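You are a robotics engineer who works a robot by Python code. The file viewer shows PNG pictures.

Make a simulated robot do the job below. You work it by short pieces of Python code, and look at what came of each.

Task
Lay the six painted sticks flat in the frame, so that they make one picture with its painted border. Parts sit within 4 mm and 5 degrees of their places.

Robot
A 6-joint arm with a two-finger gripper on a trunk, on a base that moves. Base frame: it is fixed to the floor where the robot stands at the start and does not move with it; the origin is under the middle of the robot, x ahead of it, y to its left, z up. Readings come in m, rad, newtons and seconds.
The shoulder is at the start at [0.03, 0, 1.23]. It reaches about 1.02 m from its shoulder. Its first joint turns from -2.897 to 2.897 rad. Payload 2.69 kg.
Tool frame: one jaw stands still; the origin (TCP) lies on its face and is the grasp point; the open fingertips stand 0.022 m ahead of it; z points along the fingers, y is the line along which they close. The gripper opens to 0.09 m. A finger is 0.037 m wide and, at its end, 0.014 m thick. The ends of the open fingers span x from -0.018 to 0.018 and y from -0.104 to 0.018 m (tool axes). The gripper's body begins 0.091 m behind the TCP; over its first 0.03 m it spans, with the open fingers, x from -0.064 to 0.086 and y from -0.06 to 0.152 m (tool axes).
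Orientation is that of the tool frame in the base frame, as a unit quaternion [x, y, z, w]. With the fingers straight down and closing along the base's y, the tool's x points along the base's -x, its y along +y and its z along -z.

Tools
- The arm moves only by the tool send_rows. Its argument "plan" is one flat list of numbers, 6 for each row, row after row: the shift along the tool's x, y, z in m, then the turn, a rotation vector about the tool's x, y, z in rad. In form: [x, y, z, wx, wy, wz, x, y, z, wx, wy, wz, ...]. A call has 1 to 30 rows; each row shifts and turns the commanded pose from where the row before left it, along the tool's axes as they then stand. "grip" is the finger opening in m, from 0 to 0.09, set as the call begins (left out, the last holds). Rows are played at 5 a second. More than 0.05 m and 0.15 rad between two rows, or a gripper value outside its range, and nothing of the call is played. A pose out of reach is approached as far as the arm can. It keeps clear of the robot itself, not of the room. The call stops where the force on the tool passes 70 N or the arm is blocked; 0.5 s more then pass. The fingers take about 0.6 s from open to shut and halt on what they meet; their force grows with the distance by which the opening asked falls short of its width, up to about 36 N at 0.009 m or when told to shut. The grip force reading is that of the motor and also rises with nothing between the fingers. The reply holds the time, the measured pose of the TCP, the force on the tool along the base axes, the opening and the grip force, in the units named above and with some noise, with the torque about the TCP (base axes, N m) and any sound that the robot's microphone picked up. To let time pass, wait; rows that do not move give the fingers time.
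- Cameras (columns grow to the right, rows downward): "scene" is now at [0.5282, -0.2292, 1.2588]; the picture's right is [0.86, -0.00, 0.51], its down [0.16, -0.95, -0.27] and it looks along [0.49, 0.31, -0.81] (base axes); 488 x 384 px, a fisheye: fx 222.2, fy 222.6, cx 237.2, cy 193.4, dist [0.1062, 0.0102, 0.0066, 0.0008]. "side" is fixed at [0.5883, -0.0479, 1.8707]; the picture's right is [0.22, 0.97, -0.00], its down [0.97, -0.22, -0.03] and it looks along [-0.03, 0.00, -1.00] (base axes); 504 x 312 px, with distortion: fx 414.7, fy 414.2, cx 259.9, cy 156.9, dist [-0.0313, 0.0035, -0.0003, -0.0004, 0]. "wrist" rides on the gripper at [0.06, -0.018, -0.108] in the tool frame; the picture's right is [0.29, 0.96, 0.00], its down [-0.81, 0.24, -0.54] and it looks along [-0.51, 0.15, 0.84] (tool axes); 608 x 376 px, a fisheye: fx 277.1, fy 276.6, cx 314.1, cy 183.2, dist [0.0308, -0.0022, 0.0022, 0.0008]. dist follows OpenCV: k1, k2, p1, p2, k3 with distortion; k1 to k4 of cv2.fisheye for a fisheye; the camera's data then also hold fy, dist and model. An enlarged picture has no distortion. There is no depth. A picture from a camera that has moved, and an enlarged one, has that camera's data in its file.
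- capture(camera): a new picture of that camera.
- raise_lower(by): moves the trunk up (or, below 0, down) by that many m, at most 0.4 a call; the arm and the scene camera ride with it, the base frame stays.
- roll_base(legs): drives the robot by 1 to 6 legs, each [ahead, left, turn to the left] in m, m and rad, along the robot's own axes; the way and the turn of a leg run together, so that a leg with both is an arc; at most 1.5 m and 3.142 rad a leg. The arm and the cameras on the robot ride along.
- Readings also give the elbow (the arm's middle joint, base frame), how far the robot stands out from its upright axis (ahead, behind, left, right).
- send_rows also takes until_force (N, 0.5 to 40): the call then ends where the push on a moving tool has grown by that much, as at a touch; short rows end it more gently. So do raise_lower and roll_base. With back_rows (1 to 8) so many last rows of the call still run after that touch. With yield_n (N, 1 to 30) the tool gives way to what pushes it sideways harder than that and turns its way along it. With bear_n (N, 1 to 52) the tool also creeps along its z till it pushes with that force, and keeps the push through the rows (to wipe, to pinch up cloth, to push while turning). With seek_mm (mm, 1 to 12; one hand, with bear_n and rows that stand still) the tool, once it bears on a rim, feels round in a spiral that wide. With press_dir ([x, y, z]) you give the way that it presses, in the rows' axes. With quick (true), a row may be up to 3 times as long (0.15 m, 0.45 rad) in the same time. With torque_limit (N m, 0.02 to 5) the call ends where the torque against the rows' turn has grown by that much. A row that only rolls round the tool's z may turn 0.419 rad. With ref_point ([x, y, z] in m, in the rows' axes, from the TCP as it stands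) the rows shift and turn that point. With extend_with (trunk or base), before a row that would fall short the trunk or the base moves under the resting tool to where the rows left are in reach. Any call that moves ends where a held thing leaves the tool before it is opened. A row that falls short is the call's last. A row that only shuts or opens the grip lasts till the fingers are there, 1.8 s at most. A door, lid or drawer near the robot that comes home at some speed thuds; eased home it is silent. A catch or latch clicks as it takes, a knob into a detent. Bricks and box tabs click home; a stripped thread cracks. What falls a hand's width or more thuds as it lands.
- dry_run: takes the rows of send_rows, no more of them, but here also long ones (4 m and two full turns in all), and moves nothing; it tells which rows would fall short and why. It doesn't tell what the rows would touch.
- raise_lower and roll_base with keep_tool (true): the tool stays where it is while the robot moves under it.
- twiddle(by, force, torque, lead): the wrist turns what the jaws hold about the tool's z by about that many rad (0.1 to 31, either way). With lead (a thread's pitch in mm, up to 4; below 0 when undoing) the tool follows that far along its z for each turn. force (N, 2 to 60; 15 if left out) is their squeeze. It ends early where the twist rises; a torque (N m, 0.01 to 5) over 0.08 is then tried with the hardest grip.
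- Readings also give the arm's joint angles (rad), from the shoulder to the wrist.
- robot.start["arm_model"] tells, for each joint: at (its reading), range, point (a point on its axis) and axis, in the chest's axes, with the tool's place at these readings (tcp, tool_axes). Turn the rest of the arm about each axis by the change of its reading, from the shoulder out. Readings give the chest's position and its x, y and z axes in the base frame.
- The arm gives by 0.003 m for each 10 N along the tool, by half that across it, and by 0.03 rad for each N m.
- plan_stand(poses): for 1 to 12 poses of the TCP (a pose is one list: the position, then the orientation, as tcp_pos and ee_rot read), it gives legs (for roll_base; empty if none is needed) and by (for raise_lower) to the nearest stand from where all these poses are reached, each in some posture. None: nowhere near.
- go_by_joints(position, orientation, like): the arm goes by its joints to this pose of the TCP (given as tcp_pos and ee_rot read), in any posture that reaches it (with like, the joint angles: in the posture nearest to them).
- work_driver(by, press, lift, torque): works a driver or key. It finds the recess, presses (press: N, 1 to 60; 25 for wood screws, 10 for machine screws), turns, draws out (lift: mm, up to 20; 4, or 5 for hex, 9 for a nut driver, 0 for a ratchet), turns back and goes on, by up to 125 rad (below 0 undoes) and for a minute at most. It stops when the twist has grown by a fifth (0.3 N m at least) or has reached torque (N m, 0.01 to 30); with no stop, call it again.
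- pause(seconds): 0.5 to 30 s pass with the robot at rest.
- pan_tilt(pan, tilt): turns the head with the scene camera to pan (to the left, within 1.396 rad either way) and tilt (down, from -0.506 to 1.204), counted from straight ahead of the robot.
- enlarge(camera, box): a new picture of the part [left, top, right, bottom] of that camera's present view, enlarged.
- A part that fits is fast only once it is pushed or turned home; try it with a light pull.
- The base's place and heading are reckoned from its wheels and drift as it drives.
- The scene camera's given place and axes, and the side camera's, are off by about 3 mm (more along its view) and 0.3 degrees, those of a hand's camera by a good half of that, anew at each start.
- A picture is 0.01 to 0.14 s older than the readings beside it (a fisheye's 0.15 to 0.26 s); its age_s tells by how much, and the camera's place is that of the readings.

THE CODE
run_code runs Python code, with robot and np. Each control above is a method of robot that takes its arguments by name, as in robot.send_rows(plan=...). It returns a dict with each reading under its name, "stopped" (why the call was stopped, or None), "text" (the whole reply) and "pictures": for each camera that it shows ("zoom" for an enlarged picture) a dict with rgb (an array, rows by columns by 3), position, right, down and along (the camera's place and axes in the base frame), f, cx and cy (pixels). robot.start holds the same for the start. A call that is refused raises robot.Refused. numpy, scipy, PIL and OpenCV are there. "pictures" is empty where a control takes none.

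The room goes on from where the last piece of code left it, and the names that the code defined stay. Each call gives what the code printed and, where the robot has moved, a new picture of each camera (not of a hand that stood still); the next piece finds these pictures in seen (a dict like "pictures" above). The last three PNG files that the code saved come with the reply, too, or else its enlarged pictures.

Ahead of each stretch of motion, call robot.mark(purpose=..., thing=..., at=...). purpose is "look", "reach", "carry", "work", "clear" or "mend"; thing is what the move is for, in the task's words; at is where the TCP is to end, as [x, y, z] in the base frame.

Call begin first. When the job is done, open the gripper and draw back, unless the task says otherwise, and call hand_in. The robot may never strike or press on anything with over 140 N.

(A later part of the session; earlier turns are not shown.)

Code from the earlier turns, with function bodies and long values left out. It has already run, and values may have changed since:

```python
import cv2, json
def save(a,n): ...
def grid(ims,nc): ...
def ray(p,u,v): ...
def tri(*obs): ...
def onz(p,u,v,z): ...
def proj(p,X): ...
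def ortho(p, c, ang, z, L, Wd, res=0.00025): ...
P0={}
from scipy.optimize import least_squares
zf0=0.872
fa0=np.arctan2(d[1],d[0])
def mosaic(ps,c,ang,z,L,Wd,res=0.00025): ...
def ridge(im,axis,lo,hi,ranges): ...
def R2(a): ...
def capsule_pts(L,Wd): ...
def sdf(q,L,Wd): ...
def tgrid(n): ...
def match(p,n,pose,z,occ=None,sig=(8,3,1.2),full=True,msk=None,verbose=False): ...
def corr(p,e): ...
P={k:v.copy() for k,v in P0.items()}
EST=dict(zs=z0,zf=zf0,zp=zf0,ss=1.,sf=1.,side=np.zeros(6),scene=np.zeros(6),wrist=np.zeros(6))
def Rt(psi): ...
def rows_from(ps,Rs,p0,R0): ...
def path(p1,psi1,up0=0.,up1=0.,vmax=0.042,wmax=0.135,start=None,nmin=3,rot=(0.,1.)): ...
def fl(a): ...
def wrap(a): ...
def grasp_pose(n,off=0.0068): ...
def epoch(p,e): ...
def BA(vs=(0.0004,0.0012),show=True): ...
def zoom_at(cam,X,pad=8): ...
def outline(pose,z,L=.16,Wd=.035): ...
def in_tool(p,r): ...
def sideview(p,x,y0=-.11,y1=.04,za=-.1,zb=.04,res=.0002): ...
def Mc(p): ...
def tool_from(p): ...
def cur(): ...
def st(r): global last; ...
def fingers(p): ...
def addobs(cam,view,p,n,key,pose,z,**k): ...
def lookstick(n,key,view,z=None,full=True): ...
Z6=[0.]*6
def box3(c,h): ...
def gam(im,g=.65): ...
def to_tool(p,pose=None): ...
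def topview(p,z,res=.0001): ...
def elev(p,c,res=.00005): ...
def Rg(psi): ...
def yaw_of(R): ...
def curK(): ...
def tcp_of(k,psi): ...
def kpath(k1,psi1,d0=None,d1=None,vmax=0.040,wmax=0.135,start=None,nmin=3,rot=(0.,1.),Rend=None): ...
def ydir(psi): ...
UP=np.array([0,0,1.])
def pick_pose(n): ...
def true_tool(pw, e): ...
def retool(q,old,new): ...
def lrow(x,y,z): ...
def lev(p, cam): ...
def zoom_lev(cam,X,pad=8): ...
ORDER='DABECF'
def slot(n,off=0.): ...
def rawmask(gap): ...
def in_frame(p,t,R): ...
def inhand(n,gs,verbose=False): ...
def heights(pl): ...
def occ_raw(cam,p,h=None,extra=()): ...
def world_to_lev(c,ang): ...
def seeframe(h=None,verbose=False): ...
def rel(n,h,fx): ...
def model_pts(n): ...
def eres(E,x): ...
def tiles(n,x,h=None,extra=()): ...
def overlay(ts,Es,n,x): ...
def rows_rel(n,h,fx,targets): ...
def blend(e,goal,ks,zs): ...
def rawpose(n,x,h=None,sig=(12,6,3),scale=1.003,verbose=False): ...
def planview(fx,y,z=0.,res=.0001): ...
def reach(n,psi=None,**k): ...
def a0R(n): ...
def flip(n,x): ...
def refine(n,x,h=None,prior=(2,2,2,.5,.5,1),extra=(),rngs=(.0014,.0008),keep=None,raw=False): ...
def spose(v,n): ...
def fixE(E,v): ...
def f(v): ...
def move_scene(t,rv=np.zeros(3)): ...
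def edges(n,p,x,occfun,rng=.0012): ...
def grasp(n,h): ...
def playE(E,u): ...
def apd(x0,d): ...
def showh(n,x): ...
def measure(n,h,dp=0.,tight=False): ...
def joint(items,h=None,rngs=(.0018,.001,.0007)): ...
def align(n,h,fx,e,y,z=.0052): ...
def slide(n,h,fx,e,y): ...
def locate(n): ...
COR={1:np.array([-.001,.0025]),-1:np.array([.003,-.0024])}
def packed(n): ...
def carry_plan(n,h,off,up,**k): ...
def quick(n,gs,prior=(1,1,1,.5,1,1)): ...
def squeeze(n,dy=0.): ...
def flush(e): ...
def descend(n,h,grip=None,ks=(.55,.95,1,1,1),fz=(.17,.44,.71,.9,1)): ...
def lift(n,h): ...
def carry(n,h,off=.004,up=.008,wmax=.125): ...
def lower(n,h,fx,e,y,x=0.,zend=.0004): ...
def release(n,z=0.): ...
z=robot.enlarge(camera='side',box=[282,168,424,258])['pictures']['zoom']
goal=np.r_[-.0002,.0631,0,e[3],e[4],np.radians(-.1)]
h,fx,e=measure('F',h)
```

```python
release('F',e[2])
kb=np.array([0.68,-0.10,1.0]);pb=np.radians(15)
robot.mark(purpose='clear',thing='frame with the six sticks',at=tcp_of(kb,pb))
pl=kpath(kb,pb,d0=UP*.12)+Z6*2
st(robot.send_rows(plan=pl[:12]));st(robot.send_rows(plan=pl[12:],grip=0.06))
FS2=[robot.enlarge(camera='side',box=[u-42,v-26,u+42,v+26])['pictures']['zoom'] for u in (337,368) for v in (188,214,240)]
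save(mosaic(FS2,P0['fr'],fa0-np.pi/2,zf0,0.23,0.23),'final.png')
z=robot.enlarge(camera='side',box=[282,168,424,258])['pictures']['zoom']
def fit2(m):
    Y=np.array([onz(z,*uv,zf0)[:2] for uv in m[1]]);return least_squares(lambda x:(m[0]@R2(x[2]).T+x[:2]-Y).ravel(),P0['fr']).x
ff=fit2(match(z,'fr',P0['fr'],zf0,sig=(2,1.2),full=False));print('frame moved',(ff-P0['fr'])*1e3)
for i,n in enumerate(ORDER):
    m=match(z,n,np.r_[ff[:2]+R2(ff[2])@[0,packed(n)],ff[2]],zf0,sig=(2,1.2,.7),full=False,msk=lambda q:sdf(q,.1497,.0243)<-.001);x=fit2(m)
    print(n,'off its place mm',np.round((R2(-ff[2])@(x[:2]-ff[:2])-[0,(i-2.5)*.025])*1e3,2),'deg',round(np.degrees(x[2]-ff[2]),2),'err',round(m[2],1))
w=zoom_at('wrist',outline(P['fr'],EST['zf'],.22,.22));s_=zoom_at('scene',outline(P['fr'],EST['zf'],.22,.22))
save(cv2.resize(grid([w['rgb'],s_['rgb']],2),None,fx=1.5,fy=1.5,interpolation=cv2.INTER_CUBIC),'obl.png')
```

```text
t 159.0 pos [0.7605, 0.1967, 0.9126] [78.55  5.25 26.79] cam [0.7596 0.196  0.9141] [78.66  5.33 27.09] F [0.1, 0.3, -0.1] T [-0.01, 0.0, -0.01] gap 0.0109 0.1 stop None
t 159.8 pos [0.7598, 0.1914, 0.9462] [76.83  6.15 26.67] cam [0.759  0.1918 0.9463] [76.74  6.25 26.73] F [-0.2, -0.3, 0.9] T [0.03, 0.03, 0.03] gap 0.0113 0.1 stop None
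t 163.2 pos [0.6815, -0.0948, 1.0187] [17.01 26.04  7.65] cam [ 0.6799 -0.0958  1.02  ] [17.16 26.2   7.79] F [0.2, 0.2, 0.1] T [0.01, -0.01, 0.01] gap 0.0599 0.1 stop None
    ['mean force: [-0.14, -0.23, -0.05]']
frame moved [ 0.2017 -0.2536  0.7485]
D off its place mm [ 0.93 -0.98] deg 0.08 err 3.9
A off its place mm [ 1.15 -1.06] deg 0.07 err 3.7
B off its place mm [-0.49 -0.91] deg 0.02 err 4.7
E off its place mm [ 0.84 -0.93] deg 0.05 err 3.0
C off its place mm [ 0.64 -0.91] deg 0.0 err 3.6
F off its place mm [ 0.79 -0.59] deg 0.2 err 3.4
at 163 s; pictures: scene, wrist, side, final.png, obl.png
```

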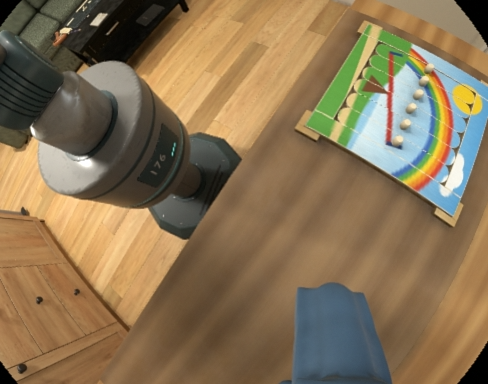

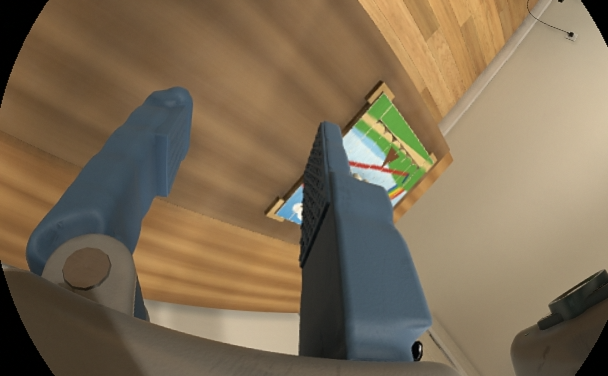

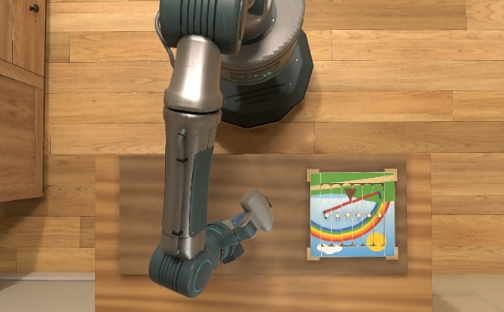

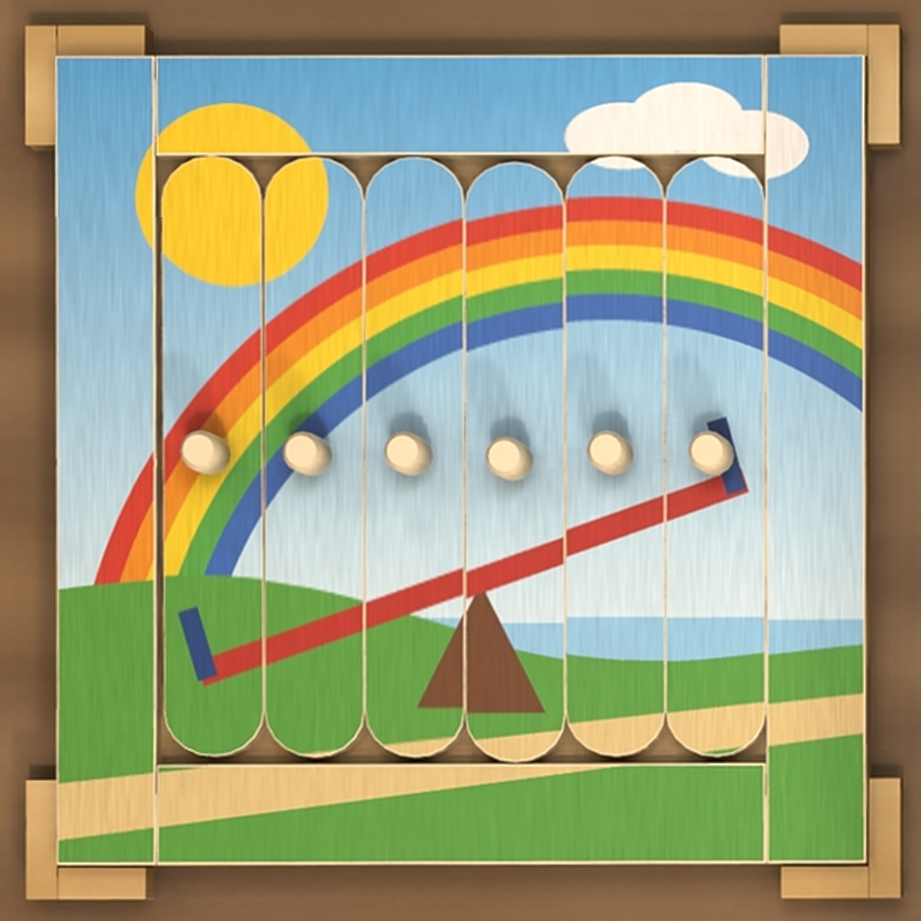

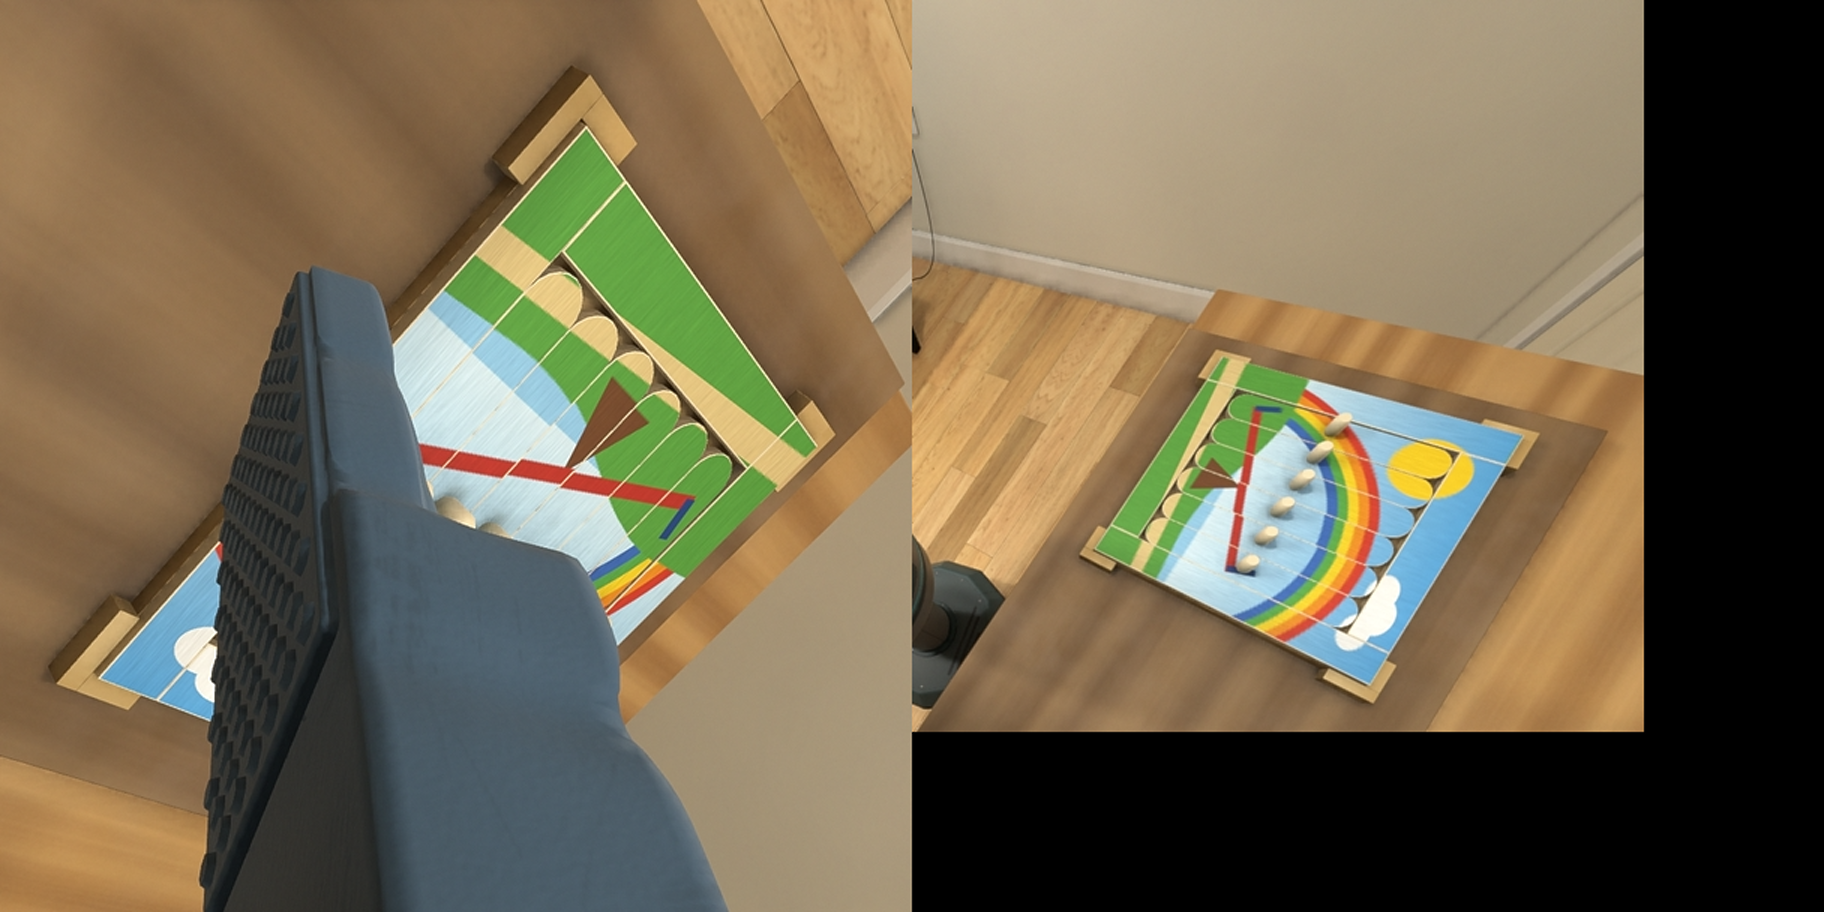

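Request:
hand_in()

```text
Handed in.
```

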